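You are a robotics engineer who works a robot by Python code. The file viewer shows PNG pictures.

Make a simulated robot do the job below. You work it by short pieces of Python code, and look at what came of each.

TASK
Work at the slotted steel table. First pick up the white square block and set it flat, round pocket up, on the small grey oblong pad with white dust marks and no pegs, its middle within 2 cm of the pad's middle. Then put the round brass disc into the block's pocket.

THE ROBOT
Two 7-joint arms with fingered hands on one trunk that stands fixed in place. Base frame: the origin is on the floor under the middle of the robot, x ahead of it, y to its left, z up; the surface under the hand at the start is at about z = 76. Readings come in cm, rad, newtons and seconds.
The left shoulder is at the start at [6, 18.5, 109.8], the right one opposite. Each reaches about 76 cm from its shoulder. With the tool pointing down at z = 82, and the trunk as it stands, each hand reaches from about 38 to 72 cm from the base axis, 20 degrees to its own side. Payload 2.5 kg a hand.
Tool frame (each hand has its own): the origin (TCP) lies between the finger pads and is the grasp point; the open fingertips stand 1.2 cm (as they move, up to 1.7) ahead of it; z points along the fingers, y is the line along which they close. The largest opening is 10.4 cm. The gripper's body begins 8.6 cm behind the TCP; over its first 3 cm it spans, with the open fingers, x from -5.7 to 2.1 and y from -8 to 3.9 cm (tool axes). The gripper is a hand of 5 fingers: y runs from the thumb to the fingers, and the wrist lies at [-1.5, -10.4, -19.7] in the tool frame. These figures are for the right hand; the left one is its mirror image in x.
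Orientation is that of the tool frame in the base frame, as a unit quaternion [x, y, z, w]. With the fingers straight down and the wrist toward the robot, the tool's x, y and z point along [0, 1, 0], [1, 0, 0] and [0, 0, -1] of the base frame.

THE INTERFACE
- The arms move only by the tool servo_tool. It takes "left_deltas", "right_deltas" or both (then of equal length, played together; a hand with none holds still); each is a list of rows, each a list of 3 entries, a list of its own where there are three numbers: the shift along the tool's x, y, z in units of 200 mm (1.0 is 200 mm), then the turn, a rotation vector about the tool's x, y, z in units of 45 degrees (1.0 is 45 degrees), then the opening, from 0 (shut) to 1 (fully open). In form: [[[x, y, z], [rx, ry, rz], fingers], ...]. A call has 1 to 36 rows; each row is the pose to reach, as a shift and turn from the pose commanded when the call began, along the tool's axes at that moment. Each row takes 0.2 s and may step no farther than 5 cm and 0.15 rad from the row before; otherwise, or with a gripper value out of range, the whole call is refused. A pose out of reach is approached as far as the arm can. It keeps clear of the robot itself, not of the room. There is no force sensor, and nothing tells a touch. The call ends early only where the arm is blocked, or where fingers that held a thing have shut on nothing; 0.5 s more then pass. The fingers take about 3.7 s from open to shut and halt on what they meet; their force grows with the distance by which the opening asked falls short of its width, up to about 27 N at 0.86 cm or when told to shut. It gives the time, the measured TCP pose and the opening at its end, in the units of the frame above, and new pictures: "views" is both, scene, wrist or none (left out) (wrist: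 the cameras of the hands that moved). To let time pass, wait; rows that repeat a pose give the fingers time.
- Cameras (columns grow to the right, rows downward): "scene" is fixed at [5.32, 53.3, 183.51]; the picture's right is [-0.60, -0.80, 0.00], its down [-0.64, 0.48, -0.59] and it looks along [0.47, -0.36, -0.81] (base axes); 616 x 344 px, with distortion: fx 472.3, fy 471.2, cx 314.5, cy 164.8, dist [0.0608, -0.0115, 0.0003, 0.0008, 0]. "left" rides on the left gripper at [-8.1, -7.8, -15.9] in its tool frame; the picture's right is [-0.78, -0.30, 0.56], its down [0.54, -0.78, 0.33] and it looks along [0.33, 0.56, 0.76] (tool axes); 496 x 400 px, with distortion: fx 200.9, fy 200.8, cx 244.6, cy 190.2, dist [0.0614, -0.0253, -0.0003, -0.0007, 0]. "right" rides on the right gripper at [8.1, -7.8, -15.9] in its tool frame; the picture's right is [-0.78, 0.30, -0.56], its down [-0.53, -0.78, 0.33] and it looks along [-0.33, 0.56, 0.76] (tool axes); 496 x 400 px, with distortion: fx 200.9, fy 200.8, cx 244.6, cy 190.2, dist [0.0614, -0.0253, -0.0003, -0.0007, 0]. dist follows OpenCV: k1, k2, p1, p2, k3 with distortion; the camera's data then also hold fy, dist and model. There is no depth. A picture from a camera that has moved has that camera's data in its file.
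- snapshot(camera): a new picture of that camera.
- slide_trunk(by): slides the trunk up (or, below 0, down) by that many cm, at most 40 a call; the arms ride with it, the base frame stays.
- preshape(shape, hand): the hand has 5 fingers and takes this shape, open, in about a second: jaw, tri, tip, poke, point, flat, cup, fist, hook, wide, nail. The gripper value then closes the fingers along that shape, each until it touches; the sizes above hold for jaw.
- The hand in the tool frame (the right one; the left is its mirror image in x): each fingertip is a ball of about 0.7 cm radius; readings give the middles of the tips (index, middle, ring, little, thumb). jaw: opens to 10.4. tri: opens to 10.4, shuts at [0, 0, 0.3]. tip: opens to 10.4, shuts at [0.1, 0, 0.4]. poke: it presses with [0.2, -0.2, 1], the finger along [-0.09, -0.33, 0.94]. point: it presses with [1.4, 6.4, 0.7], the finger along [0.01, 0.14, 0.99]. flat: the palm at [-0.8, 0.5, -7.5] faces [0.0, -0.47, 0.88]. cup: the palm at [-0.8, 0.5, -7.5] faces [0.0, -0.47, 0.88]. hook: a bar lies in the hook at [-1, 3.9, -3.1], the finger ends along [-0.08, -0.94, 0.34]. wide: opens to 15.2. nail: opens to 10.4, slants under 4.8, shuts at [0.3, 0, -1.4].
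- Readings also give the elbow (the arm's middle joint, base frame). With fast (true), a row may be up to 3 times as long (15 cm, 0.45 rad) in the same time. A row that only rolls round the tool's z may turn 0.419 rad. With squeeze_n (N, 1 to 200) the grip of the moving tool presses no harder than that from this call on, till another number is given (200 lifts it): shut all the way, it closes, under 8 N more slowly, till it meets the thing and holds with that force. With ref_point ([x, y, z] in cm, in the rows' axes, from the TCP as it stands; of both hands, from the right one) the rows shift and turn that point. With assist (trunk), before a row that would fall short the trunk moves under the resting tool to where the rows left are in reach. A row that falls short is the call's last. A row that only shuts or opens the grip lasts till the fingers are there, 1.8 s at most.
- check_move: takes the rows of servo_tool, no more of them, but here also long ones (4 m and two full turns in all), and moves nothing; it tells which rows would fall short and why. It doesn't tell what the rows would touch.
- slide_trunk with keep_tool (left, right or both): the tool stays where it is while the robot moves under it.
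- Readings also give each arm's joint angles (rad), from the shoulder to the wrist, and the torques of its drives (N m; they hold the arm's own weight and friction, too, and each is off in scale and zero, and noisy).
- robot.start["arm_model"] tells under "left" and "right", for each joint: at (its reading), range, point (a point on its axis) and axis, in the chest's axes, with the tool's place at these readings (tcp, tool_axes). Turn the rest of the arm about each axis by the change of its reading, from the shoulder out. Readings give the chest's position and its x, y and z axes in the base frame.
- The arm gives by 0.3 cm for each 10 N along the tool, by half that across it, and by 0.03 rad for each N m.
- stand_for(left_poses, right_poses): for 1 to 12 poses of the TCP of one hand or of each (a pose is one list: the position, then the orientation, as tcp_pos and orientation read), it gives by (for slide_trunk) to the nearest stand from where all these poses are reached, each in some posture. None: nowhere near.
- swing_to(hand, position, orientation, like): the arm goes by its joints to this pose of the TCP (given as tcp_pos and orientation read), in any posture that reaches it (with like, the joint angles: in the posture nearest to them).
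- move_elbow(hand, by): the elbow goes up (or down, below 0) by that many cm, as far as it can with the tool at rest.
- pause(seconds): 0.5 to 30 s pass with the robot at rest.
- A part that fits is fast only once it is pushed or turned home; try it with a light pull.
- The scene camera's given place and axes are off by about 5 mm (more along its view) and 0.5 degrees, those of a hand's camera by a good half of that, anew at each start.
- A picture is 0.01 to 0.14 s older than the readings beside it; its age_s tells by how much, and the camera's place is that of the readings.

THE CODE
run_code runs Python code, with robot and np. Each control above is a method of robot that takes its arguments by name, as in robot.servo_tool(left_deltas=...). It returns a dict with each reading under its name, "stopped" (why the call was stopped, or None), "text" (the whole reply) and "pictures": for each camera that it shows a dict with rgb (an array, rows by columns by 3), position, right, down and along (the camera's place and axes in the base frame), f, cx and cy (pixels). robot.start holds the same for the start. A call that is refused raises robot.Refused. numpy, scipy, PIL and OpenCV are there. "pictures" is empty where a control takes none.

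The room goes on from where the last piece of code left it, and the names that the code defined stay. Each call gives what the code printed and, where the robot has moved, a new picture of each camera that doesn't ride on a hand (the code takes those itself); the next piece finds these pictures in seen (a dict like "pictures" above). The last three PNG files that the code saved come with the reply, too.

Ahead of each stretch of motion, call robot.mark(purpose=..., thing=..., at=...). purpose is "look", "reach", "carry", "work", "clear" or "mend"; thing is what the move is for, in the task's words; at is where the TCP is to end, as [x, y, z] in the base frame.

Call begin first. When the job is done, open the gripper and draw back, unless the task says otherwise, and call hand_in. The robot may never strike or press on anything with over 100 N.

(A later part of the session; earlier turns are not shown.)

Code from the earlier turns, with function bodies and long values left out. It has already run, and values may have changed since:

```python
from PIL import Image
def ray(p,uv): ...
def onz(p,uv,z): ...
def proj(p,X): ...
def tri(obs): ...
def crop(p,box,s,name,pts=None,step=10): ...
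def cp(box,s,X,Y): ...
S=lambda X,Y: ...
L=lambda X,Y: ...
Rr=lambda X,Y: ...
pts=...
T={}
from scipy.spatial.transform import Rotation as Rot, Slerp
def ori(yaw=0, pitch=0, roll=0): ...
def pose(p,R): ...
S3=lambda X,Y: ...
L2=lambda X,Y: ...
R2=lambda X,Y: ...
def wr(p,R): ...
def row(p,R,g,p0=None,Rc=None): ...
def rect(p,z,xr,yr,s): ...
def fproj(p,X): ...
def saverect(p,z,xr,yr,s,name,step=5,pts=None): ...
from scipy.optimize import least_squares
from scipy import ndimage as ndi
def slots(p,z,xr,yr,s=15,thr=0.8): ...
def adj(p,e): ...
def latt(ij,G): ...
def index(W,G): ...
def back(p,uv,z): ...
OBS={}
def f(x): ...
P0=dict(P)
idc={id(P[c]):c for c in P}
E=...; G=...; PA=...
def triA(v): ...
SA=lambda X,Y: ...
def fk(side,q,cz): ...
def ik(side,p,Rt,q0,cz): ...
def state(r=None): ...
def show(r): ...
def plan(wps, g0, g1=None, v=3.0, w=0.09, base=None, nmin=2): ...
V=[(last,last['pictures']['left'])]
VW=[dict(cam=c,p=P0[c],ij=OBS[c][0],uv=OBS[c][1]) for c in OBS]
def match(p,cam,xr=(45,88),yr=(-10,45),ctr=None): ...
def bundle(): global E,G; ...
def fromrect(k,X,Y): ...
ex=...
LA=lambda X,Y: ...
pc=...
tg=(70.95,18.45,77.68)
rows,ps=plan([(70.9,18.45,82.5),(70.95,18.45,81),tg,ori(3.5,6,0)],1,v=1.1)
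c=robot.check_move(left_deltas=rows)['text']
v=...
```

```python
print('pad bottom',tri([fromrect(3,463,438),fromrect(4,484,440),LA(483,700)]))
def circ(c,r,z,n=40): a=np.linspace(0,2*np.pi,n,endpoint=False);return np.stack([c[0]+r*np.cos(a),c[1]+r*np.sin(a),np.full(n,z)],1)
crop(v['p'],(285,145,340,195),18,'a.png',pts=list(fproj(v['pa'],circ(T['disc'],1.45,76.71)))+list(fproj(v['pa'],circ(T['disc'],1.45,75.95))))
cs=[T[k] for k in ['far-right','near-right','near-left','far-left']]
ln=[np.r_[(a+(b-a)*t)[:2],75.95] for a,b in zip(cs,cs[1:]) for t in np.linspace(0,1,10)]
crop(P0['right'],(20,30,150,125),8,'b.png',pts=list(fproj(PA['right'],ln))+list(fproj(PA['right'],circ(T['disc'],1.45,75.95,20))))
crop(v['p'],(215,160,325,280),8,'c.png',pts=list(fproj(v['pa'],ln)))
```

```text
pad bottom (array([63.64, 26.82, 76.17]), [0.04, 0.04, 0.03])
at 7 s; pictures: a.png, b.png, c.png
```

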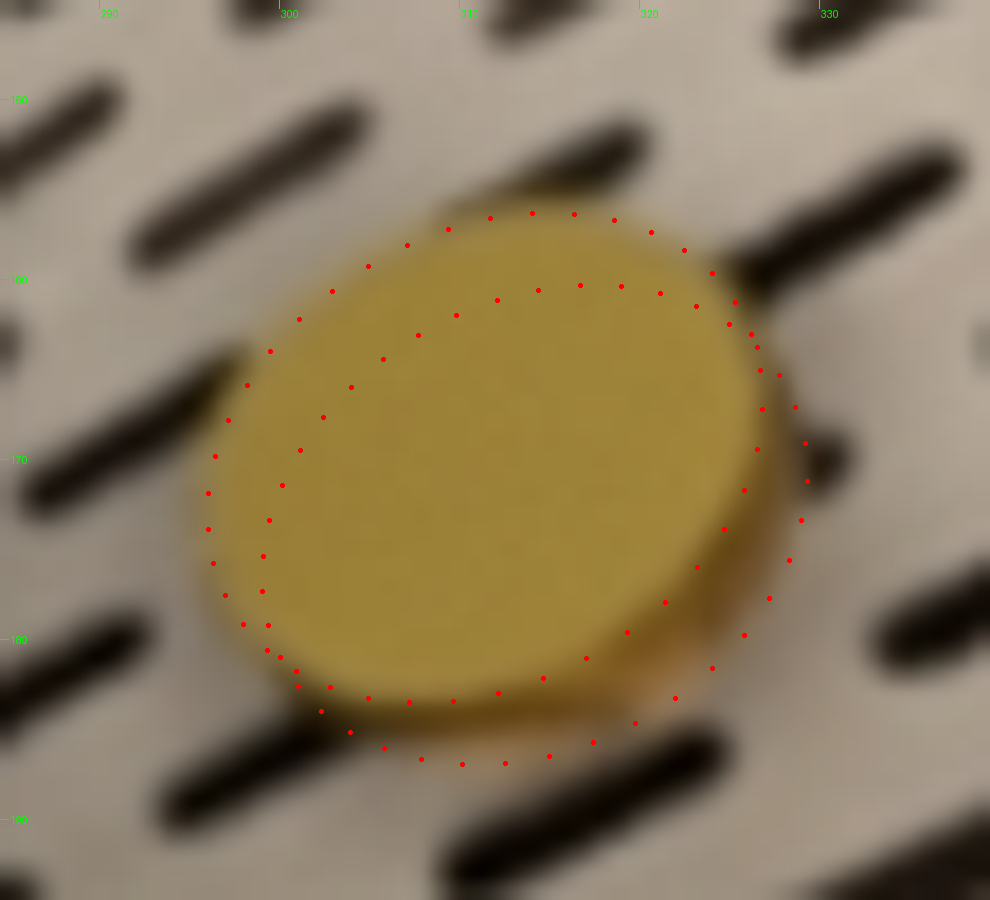

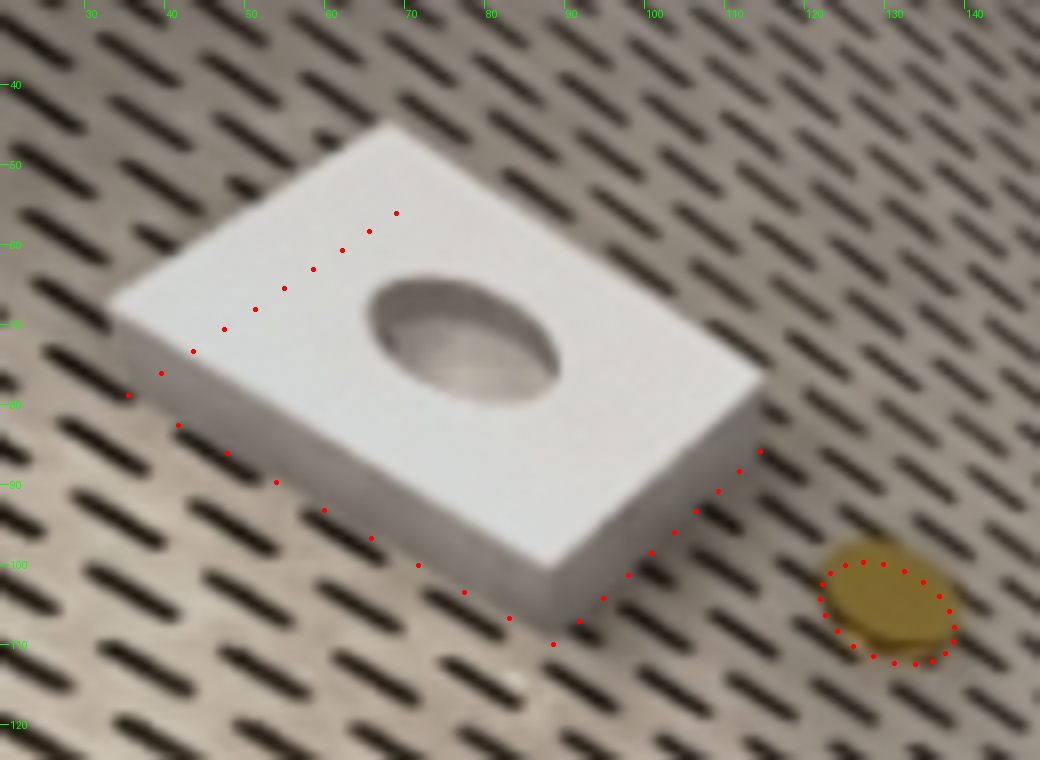

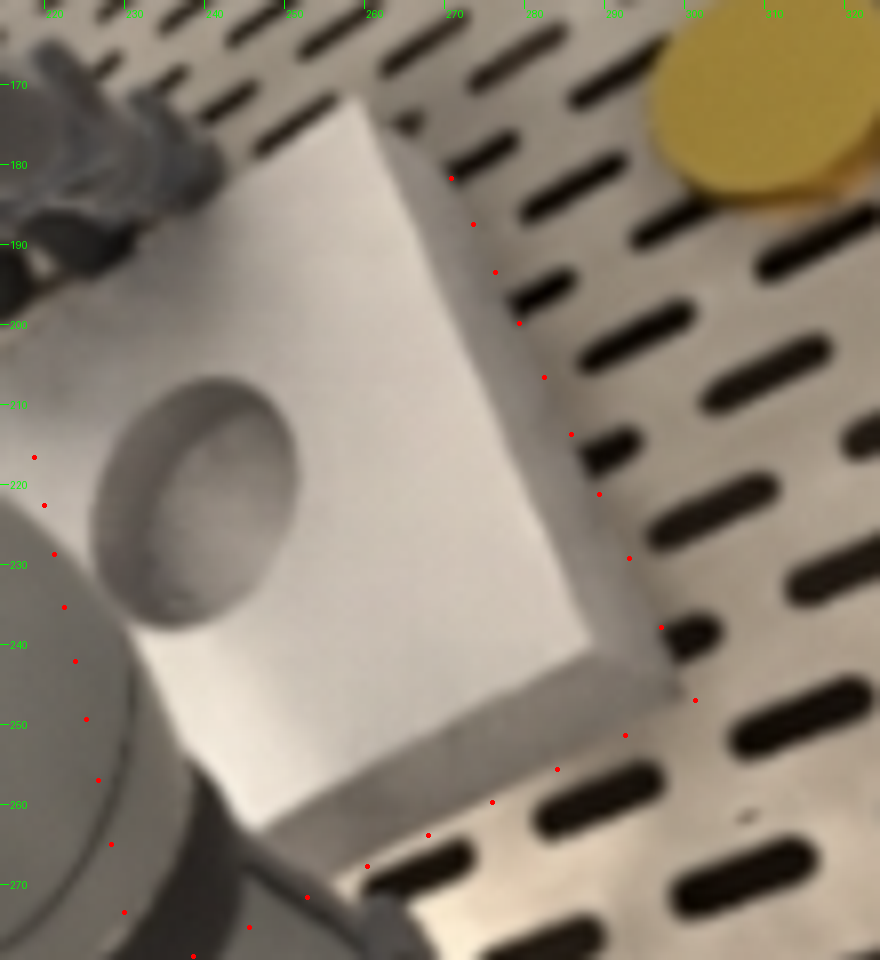

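```python
last=robot.servo_tool(left_deltas=[[[0,0,0],[0,0,0],0.0]],squeeze_n=14,views='wrist');show(last)
v=match(last['pictures']['left'],'left')
p,R=state();tips=np.array(last['left_fingertips'])@R.T+p
crop(v['p'],(170,130,370,330),5,'a.png',pts=list(fproj(v['pa'],[T[k] for k in ex]))+list(fproj(v['pa'],tips)),step=20)
```

```text
stopped None
time 8.6
left_tcp_pos [70.91, 18.56, 77.82]
left_orientation [0.685, 0.727, 0.036, 0.033]
left_grip_width 7.94
left_fingertips [[-0.61, 4.81, 0.52], [1.16, 4.67, 0.42], [2.79, 4.65, 0.02], [4.25, 4.58, -1.37], [-0.12, -4.27, 0.32]]
left_joint angles [1.388, 0.182, -0.82, 0.466, 0.661, -0.979, 0.269]
left_joint torques [18.28, -0.44, 1.74, 2.99, -0.23, 0.84, -0.01]
left_elbow [32.77, 21.96, 94.08]
right_tcp_pos [52.09, -9.98, 99.03]
right_elbow [30.22, -29.24, 103.76]
chest position [-0.06, -0.09, 97.89]
tips base [[75.78, 18.24, 77.77], [75.52, 20.0, 77.86], [75.37, 21.62, 78.26], [75.07, 23.06, 79.64], [66.71, 18.19, 77.08]]
first offset [-0.19  0.09  0.  ] 188
at 9 s; pictures: scene, a.png
```

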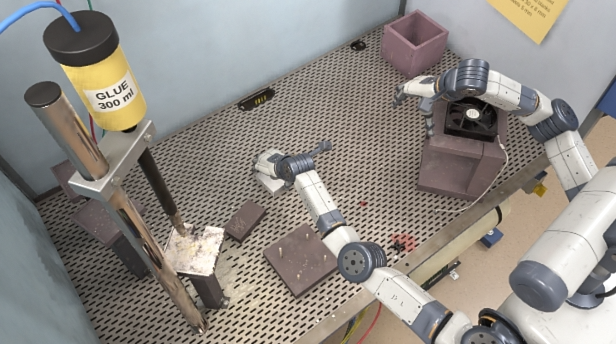

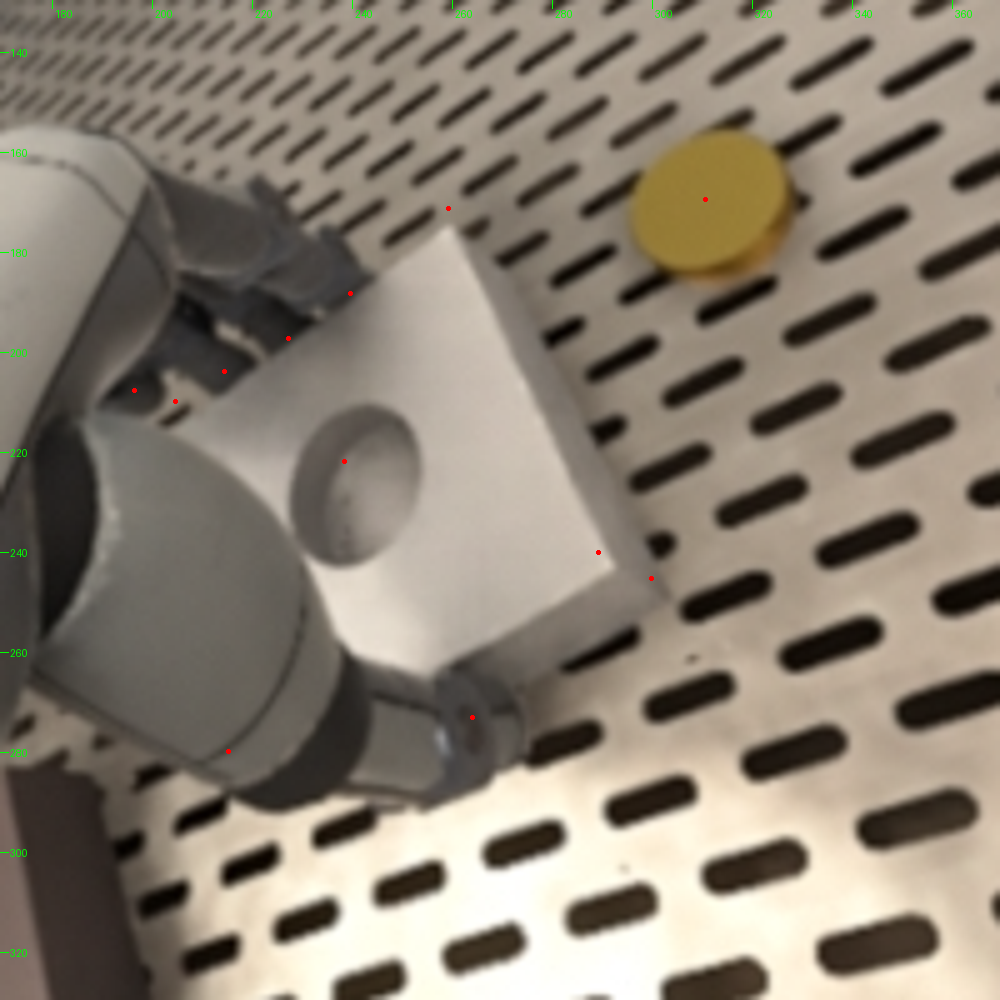

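```python
C5=lambda X,Y:cp((170,130),5,X,Y)
b=[onz(v['pa'],C5(*q),78.4) for q in [(451,225),(614,567),(355,485)]];print(b)
d=b[0]-b[1];byaw=np.degrees(np.arctan2(d[1],d[0]));print(byaw)
p,R=state();boff=R.T@(b[2]-p);pg,Rg=p,R
PAD=np.array([64.85,32.75,78.05])
Rp=Rot.from_euler('z',19.5-byaw,degrees=True).as_matrix()@R
pp=np.array([PAD[0],PAD[1],78.4+2.1])-Rp@boff;print(pp)
rows,ps=plan([p+[-.3,0,6],(68.5,22,85),pp+[0,0,5],pp+[0,0,1.8],Rp],0,v=1.7)
print([q[0] for q in ps])
c=robot.check_move(left_deltas=rows)['text'];print(len(rows),c)
if c.startswith('every'):
    robot.mark(purpose='carry',thing='white square block',at=[float(a) for a in pp])
    last=robot.servo_tool(left_deltas=rows,views='wrist');show(last)
    v0=v;v=match(last['pictures']['left'],'left');VW.append(v)
    p,R=state();tips=np.array(last['left_fingertips'])@R.T+p
    crop(v['p'],(170,130,370,330),5,'a.png',pts=[C5(*q) for q in [(451,225),(614,567),(355,485)]],step=20)
    Image.fromarray(v['p']['rgb']).resize((992,800),Image.LANCZOS).save('b.png')
```

```text
[array([75.32, 15.24, 78.4 ]), array([67.56, 14.48, 78.4 ]), array([71.01, 18.74, 78.4 ])]
5.556066038872167
[64.8  32.56 79.92]
[array([70.89, 18.57, 78.21]), array([70.78, 18.65, 79.28]), array([70.49, 19.07, 80.82]), array([69.87, 20.18, 82.39]), array([68.99, 22.02, 83.48]), array([68.03, 24.2 , 84.03]), array([67.1 , 26.47, 84.18]), array([66.26, 28.62, 84.03]), array([65.55, 30.48, 83.61]), array([65.04, 31.86, 82.92]), array([64.82, 32.5 , 82.1 ]), array([64.8 , 32.56, 81.72])]
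12 every row is in reach
left fingertips at the last pose, as now bent (base frame): [[69.5, 33.4, 81.6], [68.8, 34.9, 81.7], [68.2, 36.5, 82.1], [67.6, 37.9, 83.5], [60.7, 31.1, 80.9]]
stopped None
time 11.5
left_tcp_pos [64.75, 32.56, 81.68]
left_orientation [0.591, 0.805, 0.043, 0.028]
left_grip_width 7.93
left_fingertips [[-0.61, 4.81, 0.52], [1.04, 4.77, 0.3], [2.72, 4.71, 0.01], [4.25, 4.58, -1.37], [-0.01, -4.33, 0.29]]
left_joint angles [1.25, 0.635, -0.77, 1.044, 0.656, -1.267, 0.492]
left_joint torques [17.06, 1.15, 3.4, 2.8, -0.46, 0.75, -0.02]
left_elbow [27.93, 33.37, 91.98]
right_tcp_pos [52.1, -9.98, 99.02]
right_elbow [30.22, -29.24, 103.76]
chest position [-0.05, -0.09, 97.91]
tips base [[69.55, 33.43, 81.65], [68.99, 34.98, 81.88], [68.41, 36.56, 82.17], [67.69, 37.93, 83.54], [60.67, 31.27, 80.95]]
first offset [-0.01  0.02  0.  ] 253
at 11 s; pictures: scene, a.png, b.png
```

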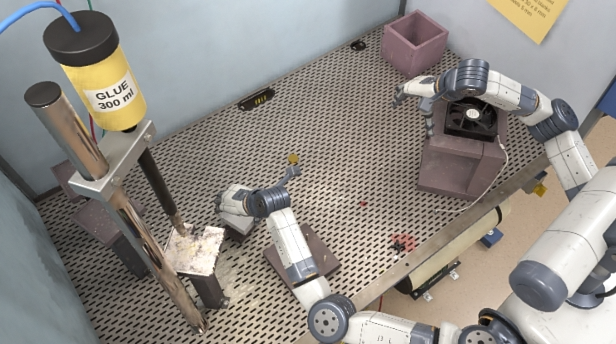

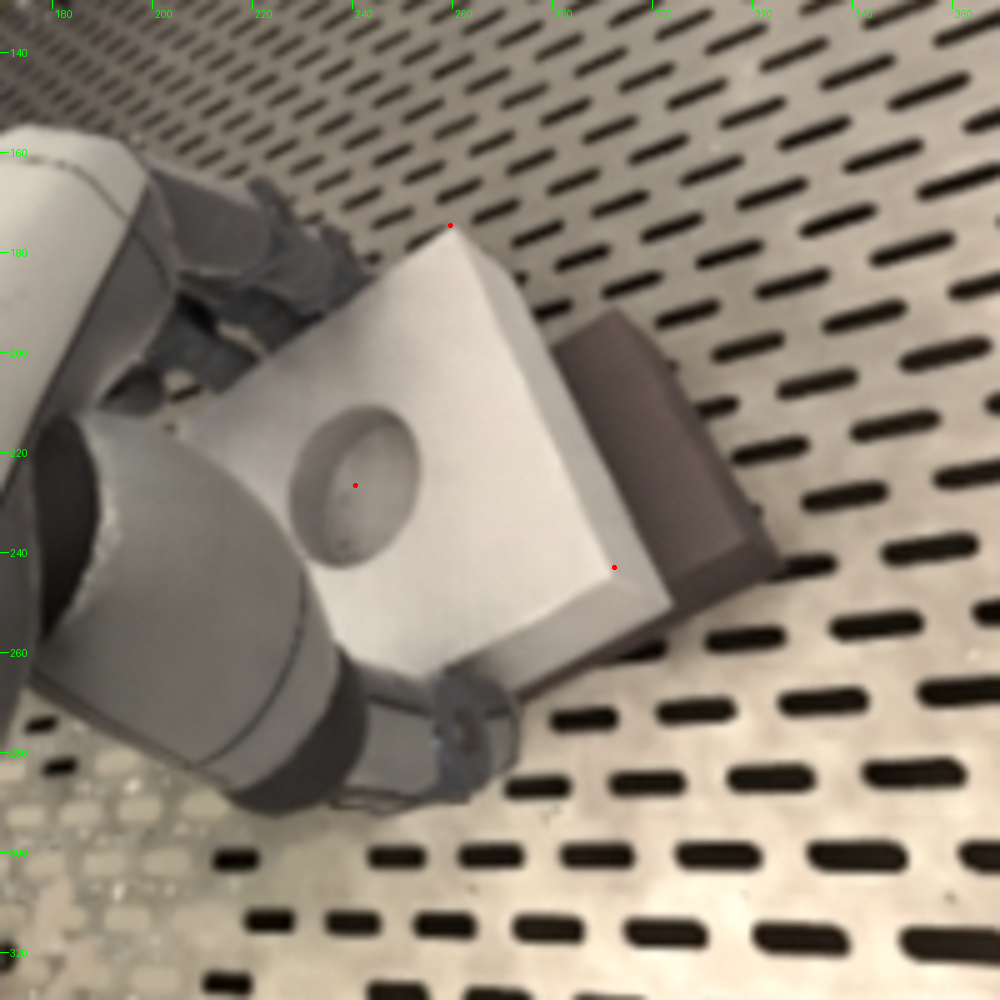

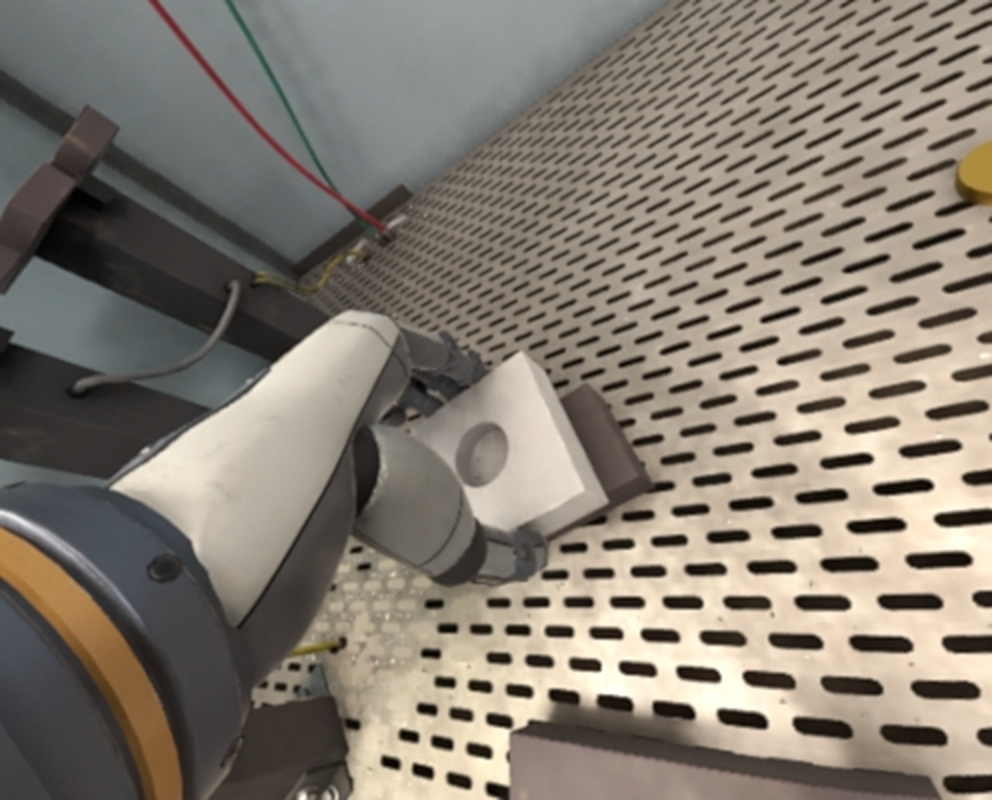

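```python
print(tri([fromrect(3,432,430),fromrect(4,436,430),LA(458,672),(v['pa'],C5(745,538))]))
sp=VW[5]['pa']
SR=lambda X,Y:(sp,tuple(fproj(sp,[78-Y/36,44-X/36,77.9])[0]))
print(tri([SR(551,316),LA(332,582),(v['pa'],C5(616,304))]))
print(onz(v['pa'],C5(745,538),78.05),onz(v['pa'],C5(616,304),78.05),onz(v['pa'],C5(786,570),G[2]))
print([onz(*SR(*a),78.05) for a in [(551,316),(620,505),(272,631)]])
p,R=state();print('block mid',p+R@boff, Rot.from_matrix(R@Rp.T).as_rotvec(degrees=True))
rr=robot.snapshot(camera='right')['pictures']['right']
crop(rr,(0,0,160,130),6,'a.png')
crop(seen['scene'],(190,150,320,260),8,'b.png')
```

```text
(array([63.74, 26.95, 78.15]), [0.02, 0.04, 0.04, 0.03])
(array([69.2 , 28.66, 78.07]), [0.09, 0.14, 0.14])
[63.8  26.97 78.05] [69.34 28.77 78.05] [63.67 26.89 75.95]
[array([69.13, 28.73, 78.05]), array([63.89, 26.82, 78.05]), array([60.39, 36.47, 78.05])]
block mid [64.8  32.75 82.26] [ 0.32 -0.19  0.09]
at 11 s; pictures: a.png, b.png
```

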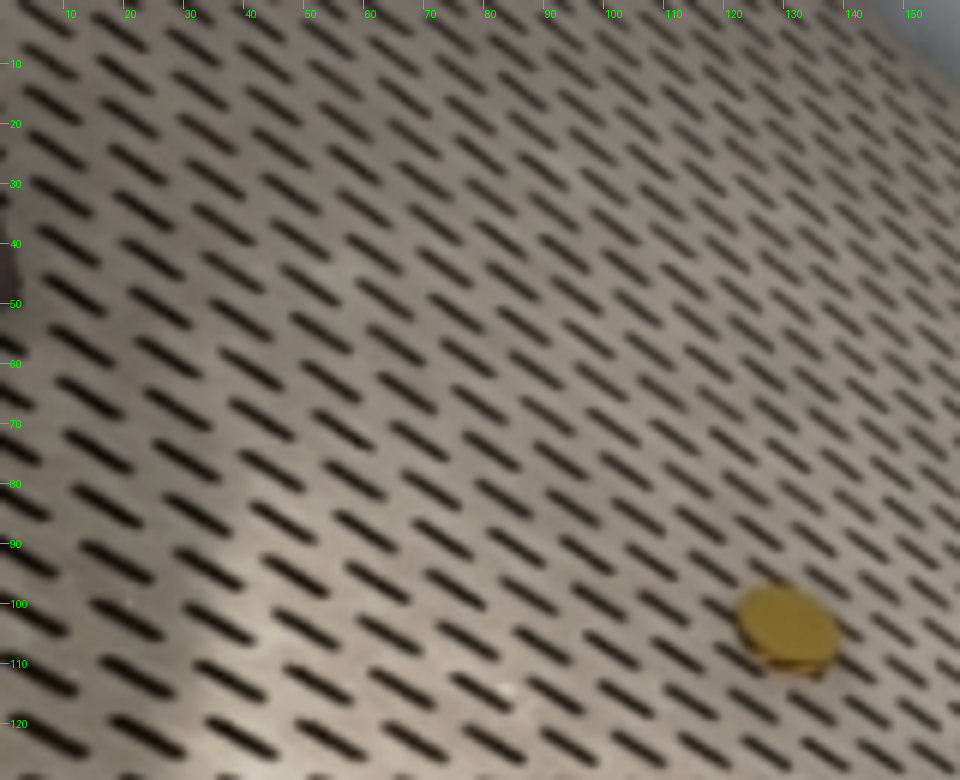

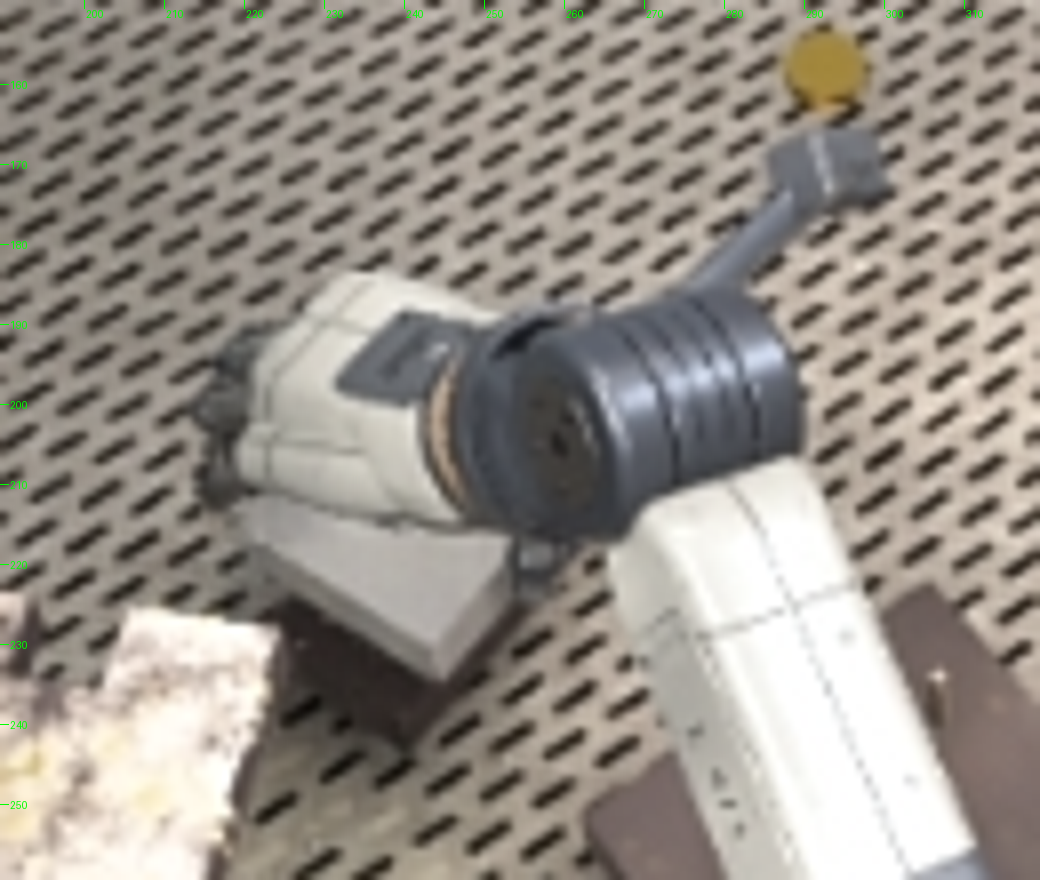

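```python
PAD=np.array([64.8,32.62,78.1])
p,R=state()
rows,ps=plan([np.array([p[0],p[1]-.1,79.78]),R],0,v=.5)
last=robot.servo_tool(left_deltas=rows,views='wrist');show(last)
v=match(last['pictures']['left'],'left')
crop(v['p'],(170,130,370,330),5,'a.png',pts=[C5(*q) for q in [(451,225),(614,567),(355,485)]],step=20)
```

```text
stopped None
time 12.6
left_tcp_pos [64.75, 32.49, 80.16]
left_orientation [0.591, 0.805, 0.043, 0.03]
left_grip_width 7.72
left_fingertips [[-0.57, 4.7, 0.45], [1.04, 4.77, 0.3], [2.72, 4.71, 0.01], [4.25, 4.58, -1.37], [-0.01, -4.33, 0.29]]
left_joint angles [1.215, 0.634, -0.77, 1.049, 0.644, -1.236, 0.506]
left_joint torques [11.76, 0.42, 1.98, 1.38, -0.05, 0.25, -0.06]
left_elbow [27.79, 33.58, 91.33]
right_tcp_pos [52.04, -9.99, 99.06]
right_elbow [30.22, -29.24, 103.76]
chest position [-0.1, -0.11, 97.93]
tips base [[69.43, 33.36, 80.2], [68.99, 34.91, 80.36], [68.41, 36.49, 80.65], [67.69, 37.86, 82.01], [60.67, 31.2, 79.42]]
first offset [-0.28 -0.03  0.  ] 248
at 13 s; pictures: scene, a.png
```

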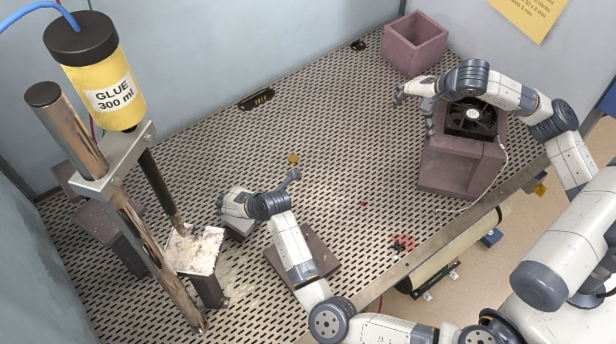

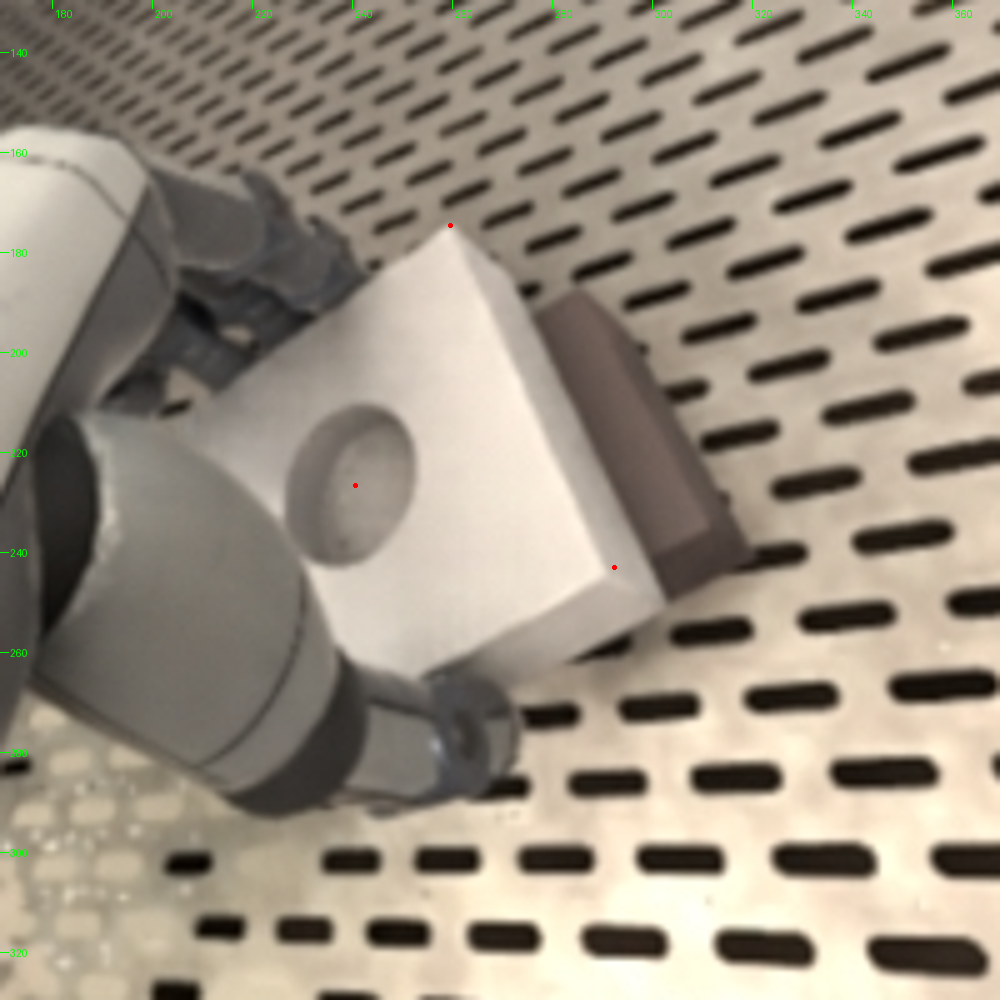

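```python
p,R=state();pc=np.array([p[0],p[1],79.8])
robot.mark(purpose='clear',thing='white square block',at=[65.3,31.0,85.0])
rows,ps=plan([pc+[0,0,4.5],(65.3,31,85),R],1,v=1.3,base=(pc,R))
rows=[row(pc+[0,0,.15],R,.8,pc,R),row(pc+[0,0,.15],R,1,pc,R)]+rows
last=robot.servo_tool(left_deltas=rows,views='wrist');show(last)
v=match(last['pictures']['left'],'left');VW.append(v);vb1=v
crop(v['p'],(170,130,370,330),5,'a.png',step=20)
robot.mark(purpose='reach',thing='round brass disc',at=[73.9,10.85,77.0])
last=robot.preshape(shape='tip',hand='left');show(last)
pl=robot.snapshot(camera='left')['pictures']['left']
p,R=state();tips=np.array(last['left_fingertips'])@R.T+p
crop(pl,(150,130,350,330),5,'b.png',step=20,pts=fproj(adj(pl,E['left']),tips))
crop(robot.snapshot(camera='scene')['pictures']['scene'],(190,150,320,260),8,'c.png')
```

```text
stopped None
time 16.2
left_tcp_pos [65.16, 30.92, 84.83]
left_orientation [0.592, 0.805, 0.042, 0.028]
left_grip_width 9.84
left_fingertips [[-0.6, 5.9, 0.28], [1.07, 5.82, 0.46], [2.73, 6.01, -0.05], [4.32, 5.69, -1.91], [0.0, -5.83, 0.09]]
left_joint angles [1.333, 0.579, -0.766, 1.005, 0.639, -1.335, 0.483]
left_joint torques [15.67, 1.22, 3.03, 2.66, -0.37, 0.68, -0.01]
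left_elbow [29.06, 31.86, 93.74]
right_tcp_pos [52.09, -9.98, 99.03]
right_elbow [30.22, -29.24, 103.76]
chest position [-0.06, -0.09, 97.91]
tips base [[70.97, 32.1, 85.14], [70.41, 33.68, 84.96], [70.05, 35.3, 85.5], [69.1, 36.66, 87.32], [59.63, 29.2, 84.15]]
first offset [-0.22 -0.04  0.  ] 284
stopped None
time 17.1
left_tcp_pos [65.15, 30.92, 84.85]
left_orientation [0.592, 0.805, 0.042, 0.028]
left_grip_width 9.85
left_fingertips [[-0.22, 5.73, 0.18], [0.91, -0.42, -4.46], [2.68, -0.87, -4.94], [3.58, -0.94, -5.61], [0.0, -5.83, 0.09]]
left_joint angles [1.333, 0.579, -0.766, 1.005, 0.639, -1.335, 0.483]
left_joint torques [15.75, 1.19, 2.95, 2.55, -0.37, 0.65, -0.04]
left_elbow [29.06, 31.86, 93.74]
right_tcp_pos [52.09, -9.98, 99.03]
right_elbow [30.22, -29.24, 103.76]
chest position [-0.06, -0.09, 97.91]
tips base [[70.67, 32.41, 85.25], [64.06, 31.51, 89.25], [63.06, 33.05, 89.69], [62.66, 33.87, 90.35], [59.62, 29.2, 84.17]]
at 17 s; pictures: scene, a.png, b.png, c.png
```

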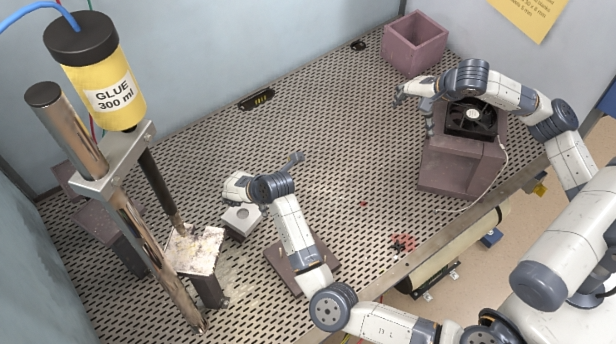

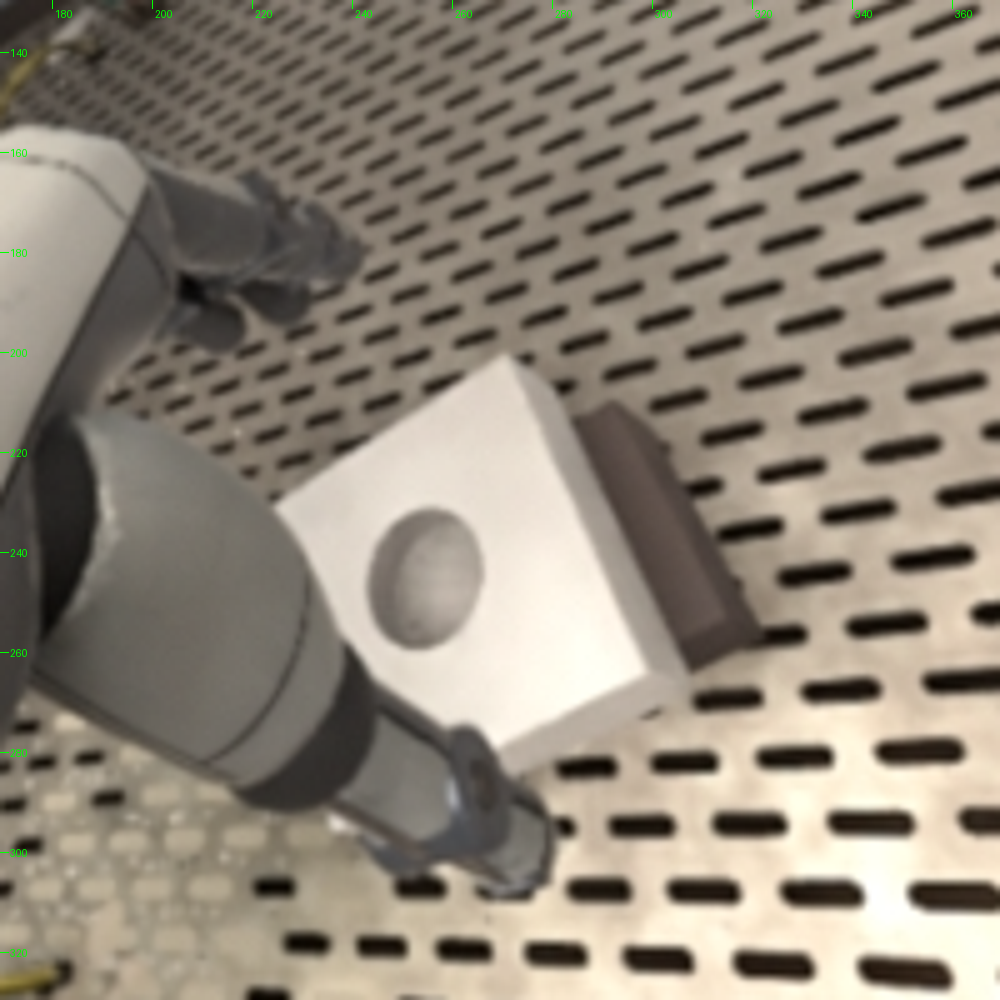

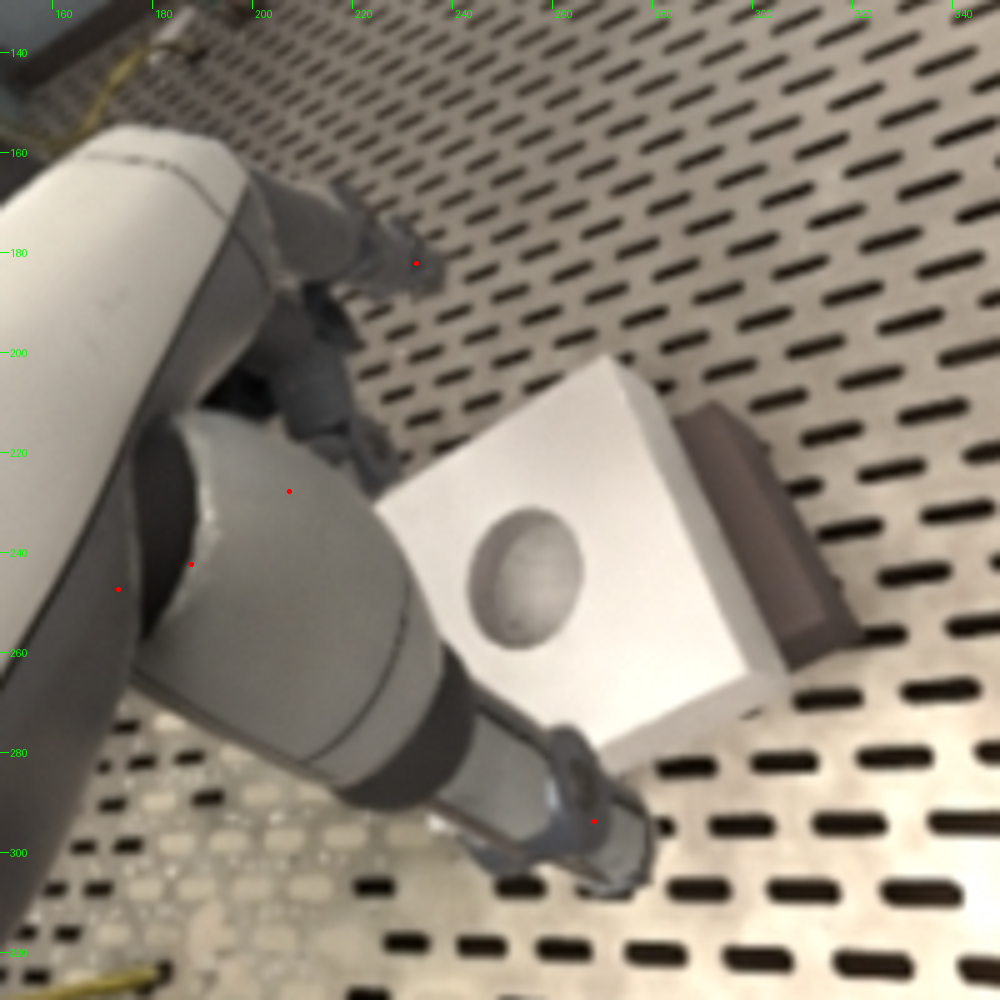

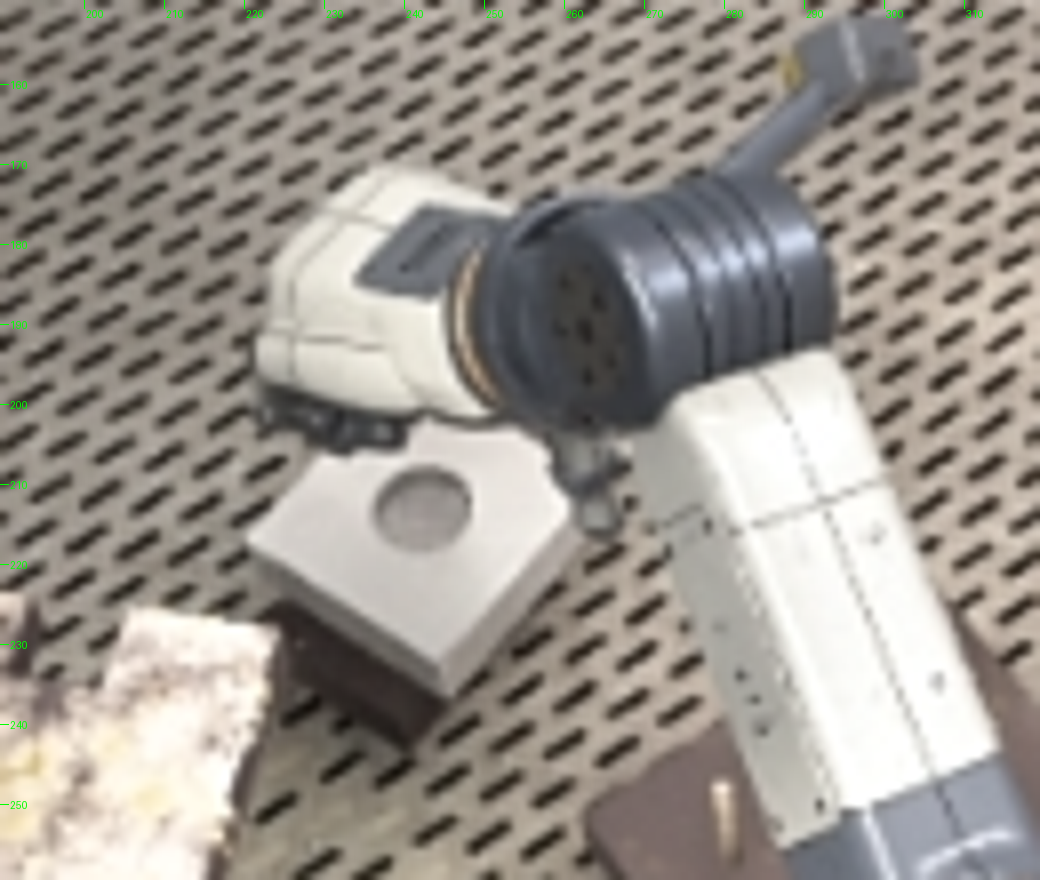

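```python
Rd=ori(44,0,35);D=T['disc'].copy()
pd=np.array([D[0],D[1],G[2]+.7])-Rd@np.array([-.1,0,.3]);print(pd,np.linalg.norm(wr(pd,Rd)-[5.94,18.41,97.9]))
p,R=state()
rows,ps=plan([(68,23,86),pd+[-1,1.5,7.5],pd+[0,0,2.6],Rd],1,.45,v=2.2,w=.07)
print([q[0] for q in ps])
c=robot.check_move(left_deltas=rows+[row(pd+[0,0,-.3],Rd,.45,p,R)])['text'];print(len(rows),c)
q=np.array(last['left_joint angles'])
for a,b_ in ps: q,e=ik('left',a,b_,q,97.9)
print(q,e,fk('left',q,97.9)[2][3])
if c.startswith('every'):
    last=robot.servo_tool(left_deltas=rows,views='both');show(last)
    v=match(last['pictures']['left'],'left');VW.append(v)
    vs=match(last['pictures']['scene'],'scene')
    p,R=state();tips=np.array(last['left_fingertips'])@R.T+p
    crop(v['p'],(170,150,330,310),6,'a.png',step=20,pts=list(fproj(v['pa'],tips))+list(fproj(v['pa'],circ(D,1.48,D[2],20))))
    crop(robot.snapshot(camera='right')['pictures']['right'],(20,20,180,160),6,'b.png')
```

```text
[73.74 11.03 76.84] 52.187533987397266
[array([65.33, 30.41, 84.92]), array([65.85, 29.01, 85.07]), array([66.66, 26.92, 85.19]), array([67.69, 24.35, 85.17]), array([68.87, 21.51, 84.93]), array([70.12, 18.61, 84.42]), array([71.33, 15.89, 83.61]), array([72.4 , 13.6 , 82.48]), array([73.19, 12.  , 81.14]), array([73.62, 11.22, 79.94]), array([73.74, 11.03, 79.44])]
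11 every row is in reach
left fingertips at the last pose, as now bent (base frame): [[78.3, 14.9, 76.6], [71.3, 13.1, 79.9], [69.9, 14.1, 79.3], [69.0, 14.8, 79.2], [69.8, 6.8, 76.5]]
[ 1.3   0.08 -0.74  0.58  0.35 -0.96  1.38] 8.009615972724573e-06 [32.42 19.39 92.06]
stopped None
time 19.8
left_tcp_pos [73.9, 10.95, 79.59]
left_orientation [0.37, 0.878, -0.118, 0.279]
left_grip_width 4.57
left_fingertips [[-0.07, 2.98, 0.4], [0.86, -0.42, -4.72], [2.51, -0.69, -5.48], [3.58, -0.76, -6.25], [0.03, -3.04, 0.26]]
left_joint angles [1.304, 0.063, -0.695, 0.553, 0.316, -0.949, 1.368]
left_joint torques [17.86, -0.45, 1.42, 3.79, -0.35, 0.61, -0.05]
left_elbow [32.6, 18.74, 92.56]
right_tcp_pos [52.08, -9.98, 99.04]
right_elbow [30.22, -29.24, 103.76]
chest position [-0.07, -0.09, 97.91]
tips base [[76.23, 12.82, 79.3], [71.21, 13.11, 82.95], [69.77, 14.2, 82.61], [68.8, 15.1, 82.63], [71.81, 8.74, 79.36]]
first offset [-0.1  -0.16  0.  ] 277
first offset [ 0.   -0.03  0.  ] 490
at 20 s; pictures: scene, a.png, b.png
```

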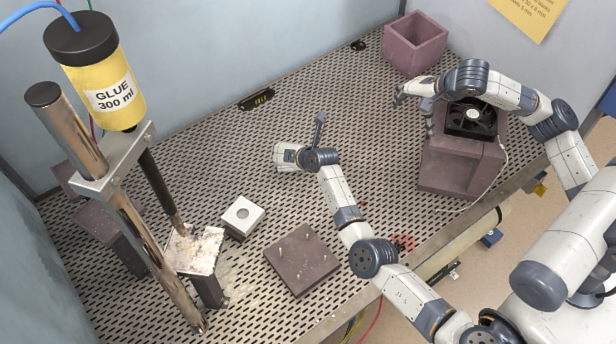

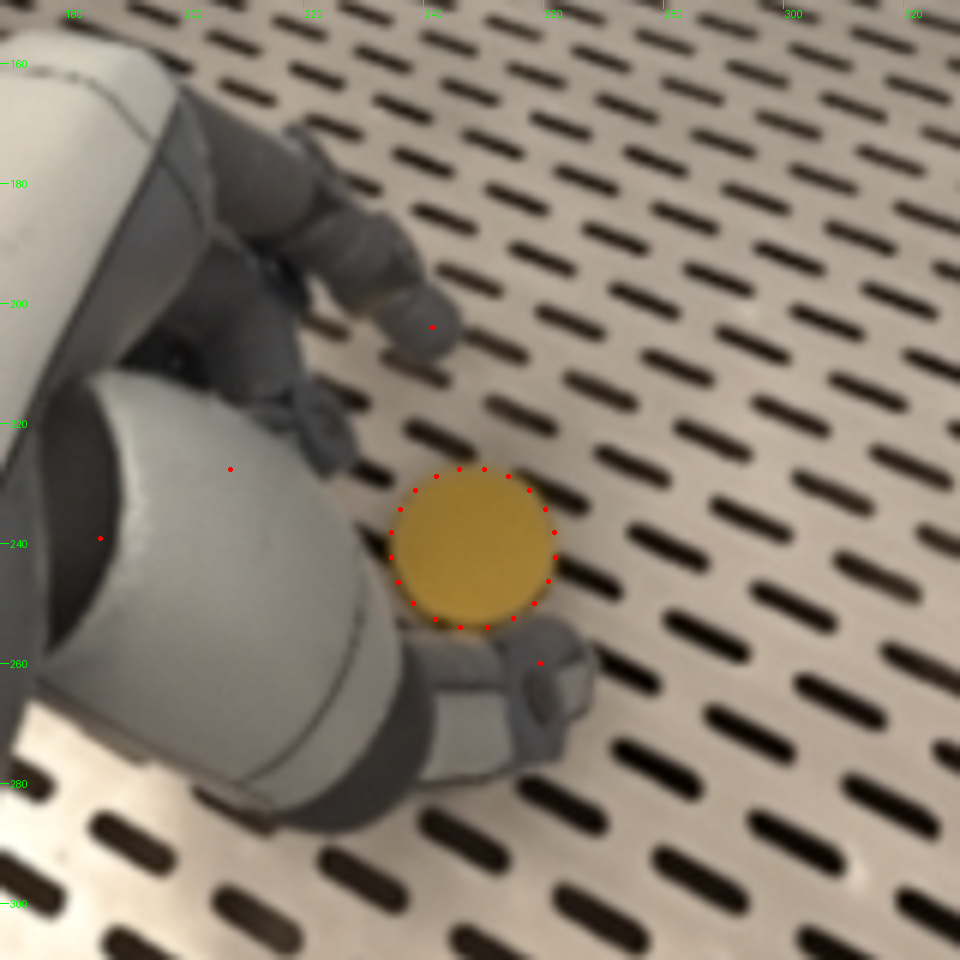

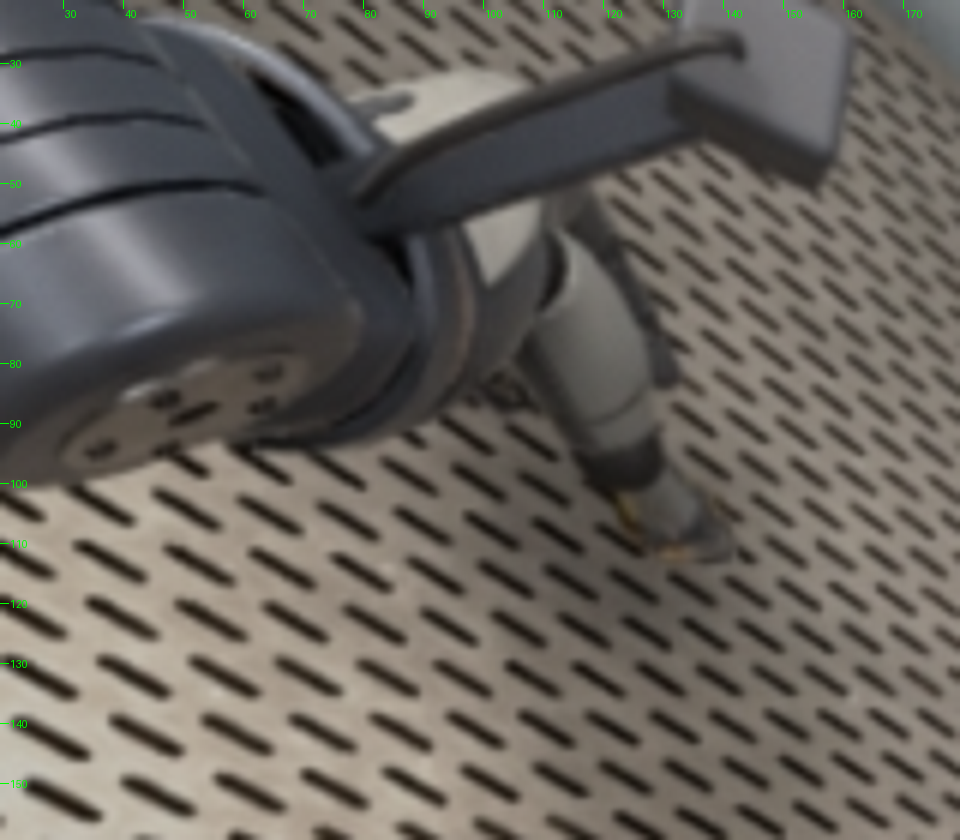

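```python
bundle()
def refit(v):
    e=least_squares(lambda e:(fproj(adj(v['p'],e),latt(v['ij'],G))-v['uv']).ravel()/.2,E[v['cam']],loss='soft_l1').x
    v['pa']=adj(v['p'],e);v['e']=e
refit(vs)
def edges(pa,c,r,kind,n=60,span=.45,angs=None):
    im=pa['rgb'].astype(np.float32)
    ch={'dark':im.mean(2),'brass':-(im[...,0]+im[...,1]-2*im[...,2])/(im.sum(2)+60)*200}[kind]
    out=[];rs=np.linspace(r-span,r+span,91)
    for a in (np.linspace(0,2*np.pi,n,endpoint=False) if angs is None else np.radians(angs)):
        X=np.stack([c[0]+rs*np.cos(a),c[1]+rs*np.sin(a),np.full(len(rs),c[2])],1);uv=fproj(pa,X)
        pr=ndi.map_coordinates(ch,[uv[:,1],uv[:,0]],order=3);g=ndi.gaussian_filter1d(pr,4,order=1)
        k=np.argmax(g)
        if 5<k<85: out.append(uv[k])
    return np.array(out)
def fitc(obs,c,r,z=None):
    def f(x):
        return np.concatenate([np.linalg.norm(back(pa,uv,x[2] if z is None else z)[:,:2]-x[:2],axis=1)-x[3+i] for i,(pa,uv) in enumerate(obs)])/.03
    s=least_squares(f,np.r_[c,[r]*len(obs)],loss='cauchy');return s.x,np.median(abs(s.fun))*.03
np.set_printoptions(precision=3,suppress=True)
c=np.r_[D[:2],G[2]+.75]
for it in range(2):
    ob=[(VW[k]['pa'],edges(VW[k]['pa'],c,1.48,'brass',angs=(np.arange(-70,70,6) if k!=len(VW)-1 else None))) for k in (3,4,6,len(VW)-1)]
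    x_,e=fitc(ob[-1:],c,1.48,z=c[2]);print('disc',x_,e);c[:2]=x_[:2]
D=c.copy()
c=np.array([64.8,32.65,G[2]+4.6])
for it in range(2):
    ob=[(w['pa'],edges(w['pa'],c,1.56,'dark')) for w in (vb1,vs)]
    x_,e=fitc(ob,c,1.56);print('pocket',x_,e);c=x_[:3]
PK=c.copy()
c=np.r_[T['pocket'][:2],G[2]+2.45]
for it in range(2):
    ob=[(VW[k]['pa'],edges(VW[k]['pa'],c,1.56,'dark')) for k in (0,2,3,4,6)]
    x_,e=fitc(ob,c,1.56);print('pocket old',x_,e);c=x_[:3]
p,R=state();print(Rot.from_matrix(R@Rd.T).as_rotvec(degrees=True))
pm=adj(v['p'],E['left']);print('index proj',(fproj(pm,tips[0])-[170,150]+.5)*6)
print('disc by mount-only',onz(pm,fproj(v['pa'],D)[0],D[2]),'tips mid',(tips[0]+tips[4])/2)
```

```text
G [50.3028, 4.1075, 75.8865, 1.2139, 1.1881, -0.0023] [0.16 0.08 0.19]
left mount [ 0.02 -0.18 -0.01] [-0.09  0.24  0.02] [0.09 0.08 0.21]
0 scene 846 [-0. -0.  0.] [-0.01 -0.01  0.01]
1 left 830 [0.02 0.12 0.02] [ 0.07 -0.   -0.05]
2 right 637 [-0.    0.01  0.01] [-0.02  0.    0.01]
3 left 384 [0.02 0.01 0.05] [-0.04  0.1  -0.02]
4 left 278 [ 0.04 -0.03 -0.06] [-0.02  0.02 -0.05]
5 scene 455 [ 0.   -0.   -0.01] [-0.01 -0.01  0.01]
6 left 186 [-0.02 -0.    0.09] [ 0.02 -0.04  0.08]
7 left 252 [ 0.01  0.02 -0.07] [-0.07  0.04 -0.01]
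8 left 284 [-0.07 -0.07 -0.05] [ 0.07  0.01 -0.02]
9 left 274 [-0.01 -0.03  0.02] [-0.05 -0.07  0.09]
disc [73.904 10.736 76.598  1.514] 0.0186408373686201
disc [73.905 10.736 76.635  1.515] 0.02033774615823125
pocket [64.826 32.604 80.869  1.566  1.557] 0.012850865231285646
pocket [64.826 32.602 80.872  1.567  1.555] 0.013876044467120874
pocket old [71.614 18.748 78.352  1.54   1.56   1.552  1.563  1.577] 0.014414432535704957
pocket old [71.614 18.748 78.352  1.54   1.561  1.552  1.562  1.575] 0.012315647074357061
[-0.227 -0.161  0.284]
index proj [[424.036 324.704]]
disc by mount-only [73.911 10.693 76.636] tips mid [74.023 10.781 79.332]
at 20 s; pictures: none, as the robot has not moved
```

```python
def sq(c,yaw,h,z): 
    Rz=Rot.from_euler('z',yaw,degrees=True).as_matrix()
    return np.array([np.r_[c[:2],z]+Rz@[a*h[0],b*h[1],0] for a,b in [(1,-1),(-1,-1),(-1,1),(1,1)]])
bc=sq(PK,19.5,(3.95,3.95),PK[2]);pcn=sq([64.82,32.55],19.5,(2.85,5.1),78.05);pcb=sq([64.82,32.55],19.5,(2.85,5.1),G[2])
crop(vs['p'],(210,185,275,250),15,'a.png',pts=fproj(vs['pa'],np.r_[bc,pcn,pcb]))
crop(vb1['p'],(215,190,330,295),9,'b.png',pts=fproj(vb1['pa'],np.r_[bc,pcn,pcb]))
crop(VW[4]['p'],(150,275,250,385),9,'c.png',pts=fproj(VW[4]['pa'],np.r_[pcn,pcb]))
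```

```text
at 20 s; pictures: a.png, b.png, c.png
```

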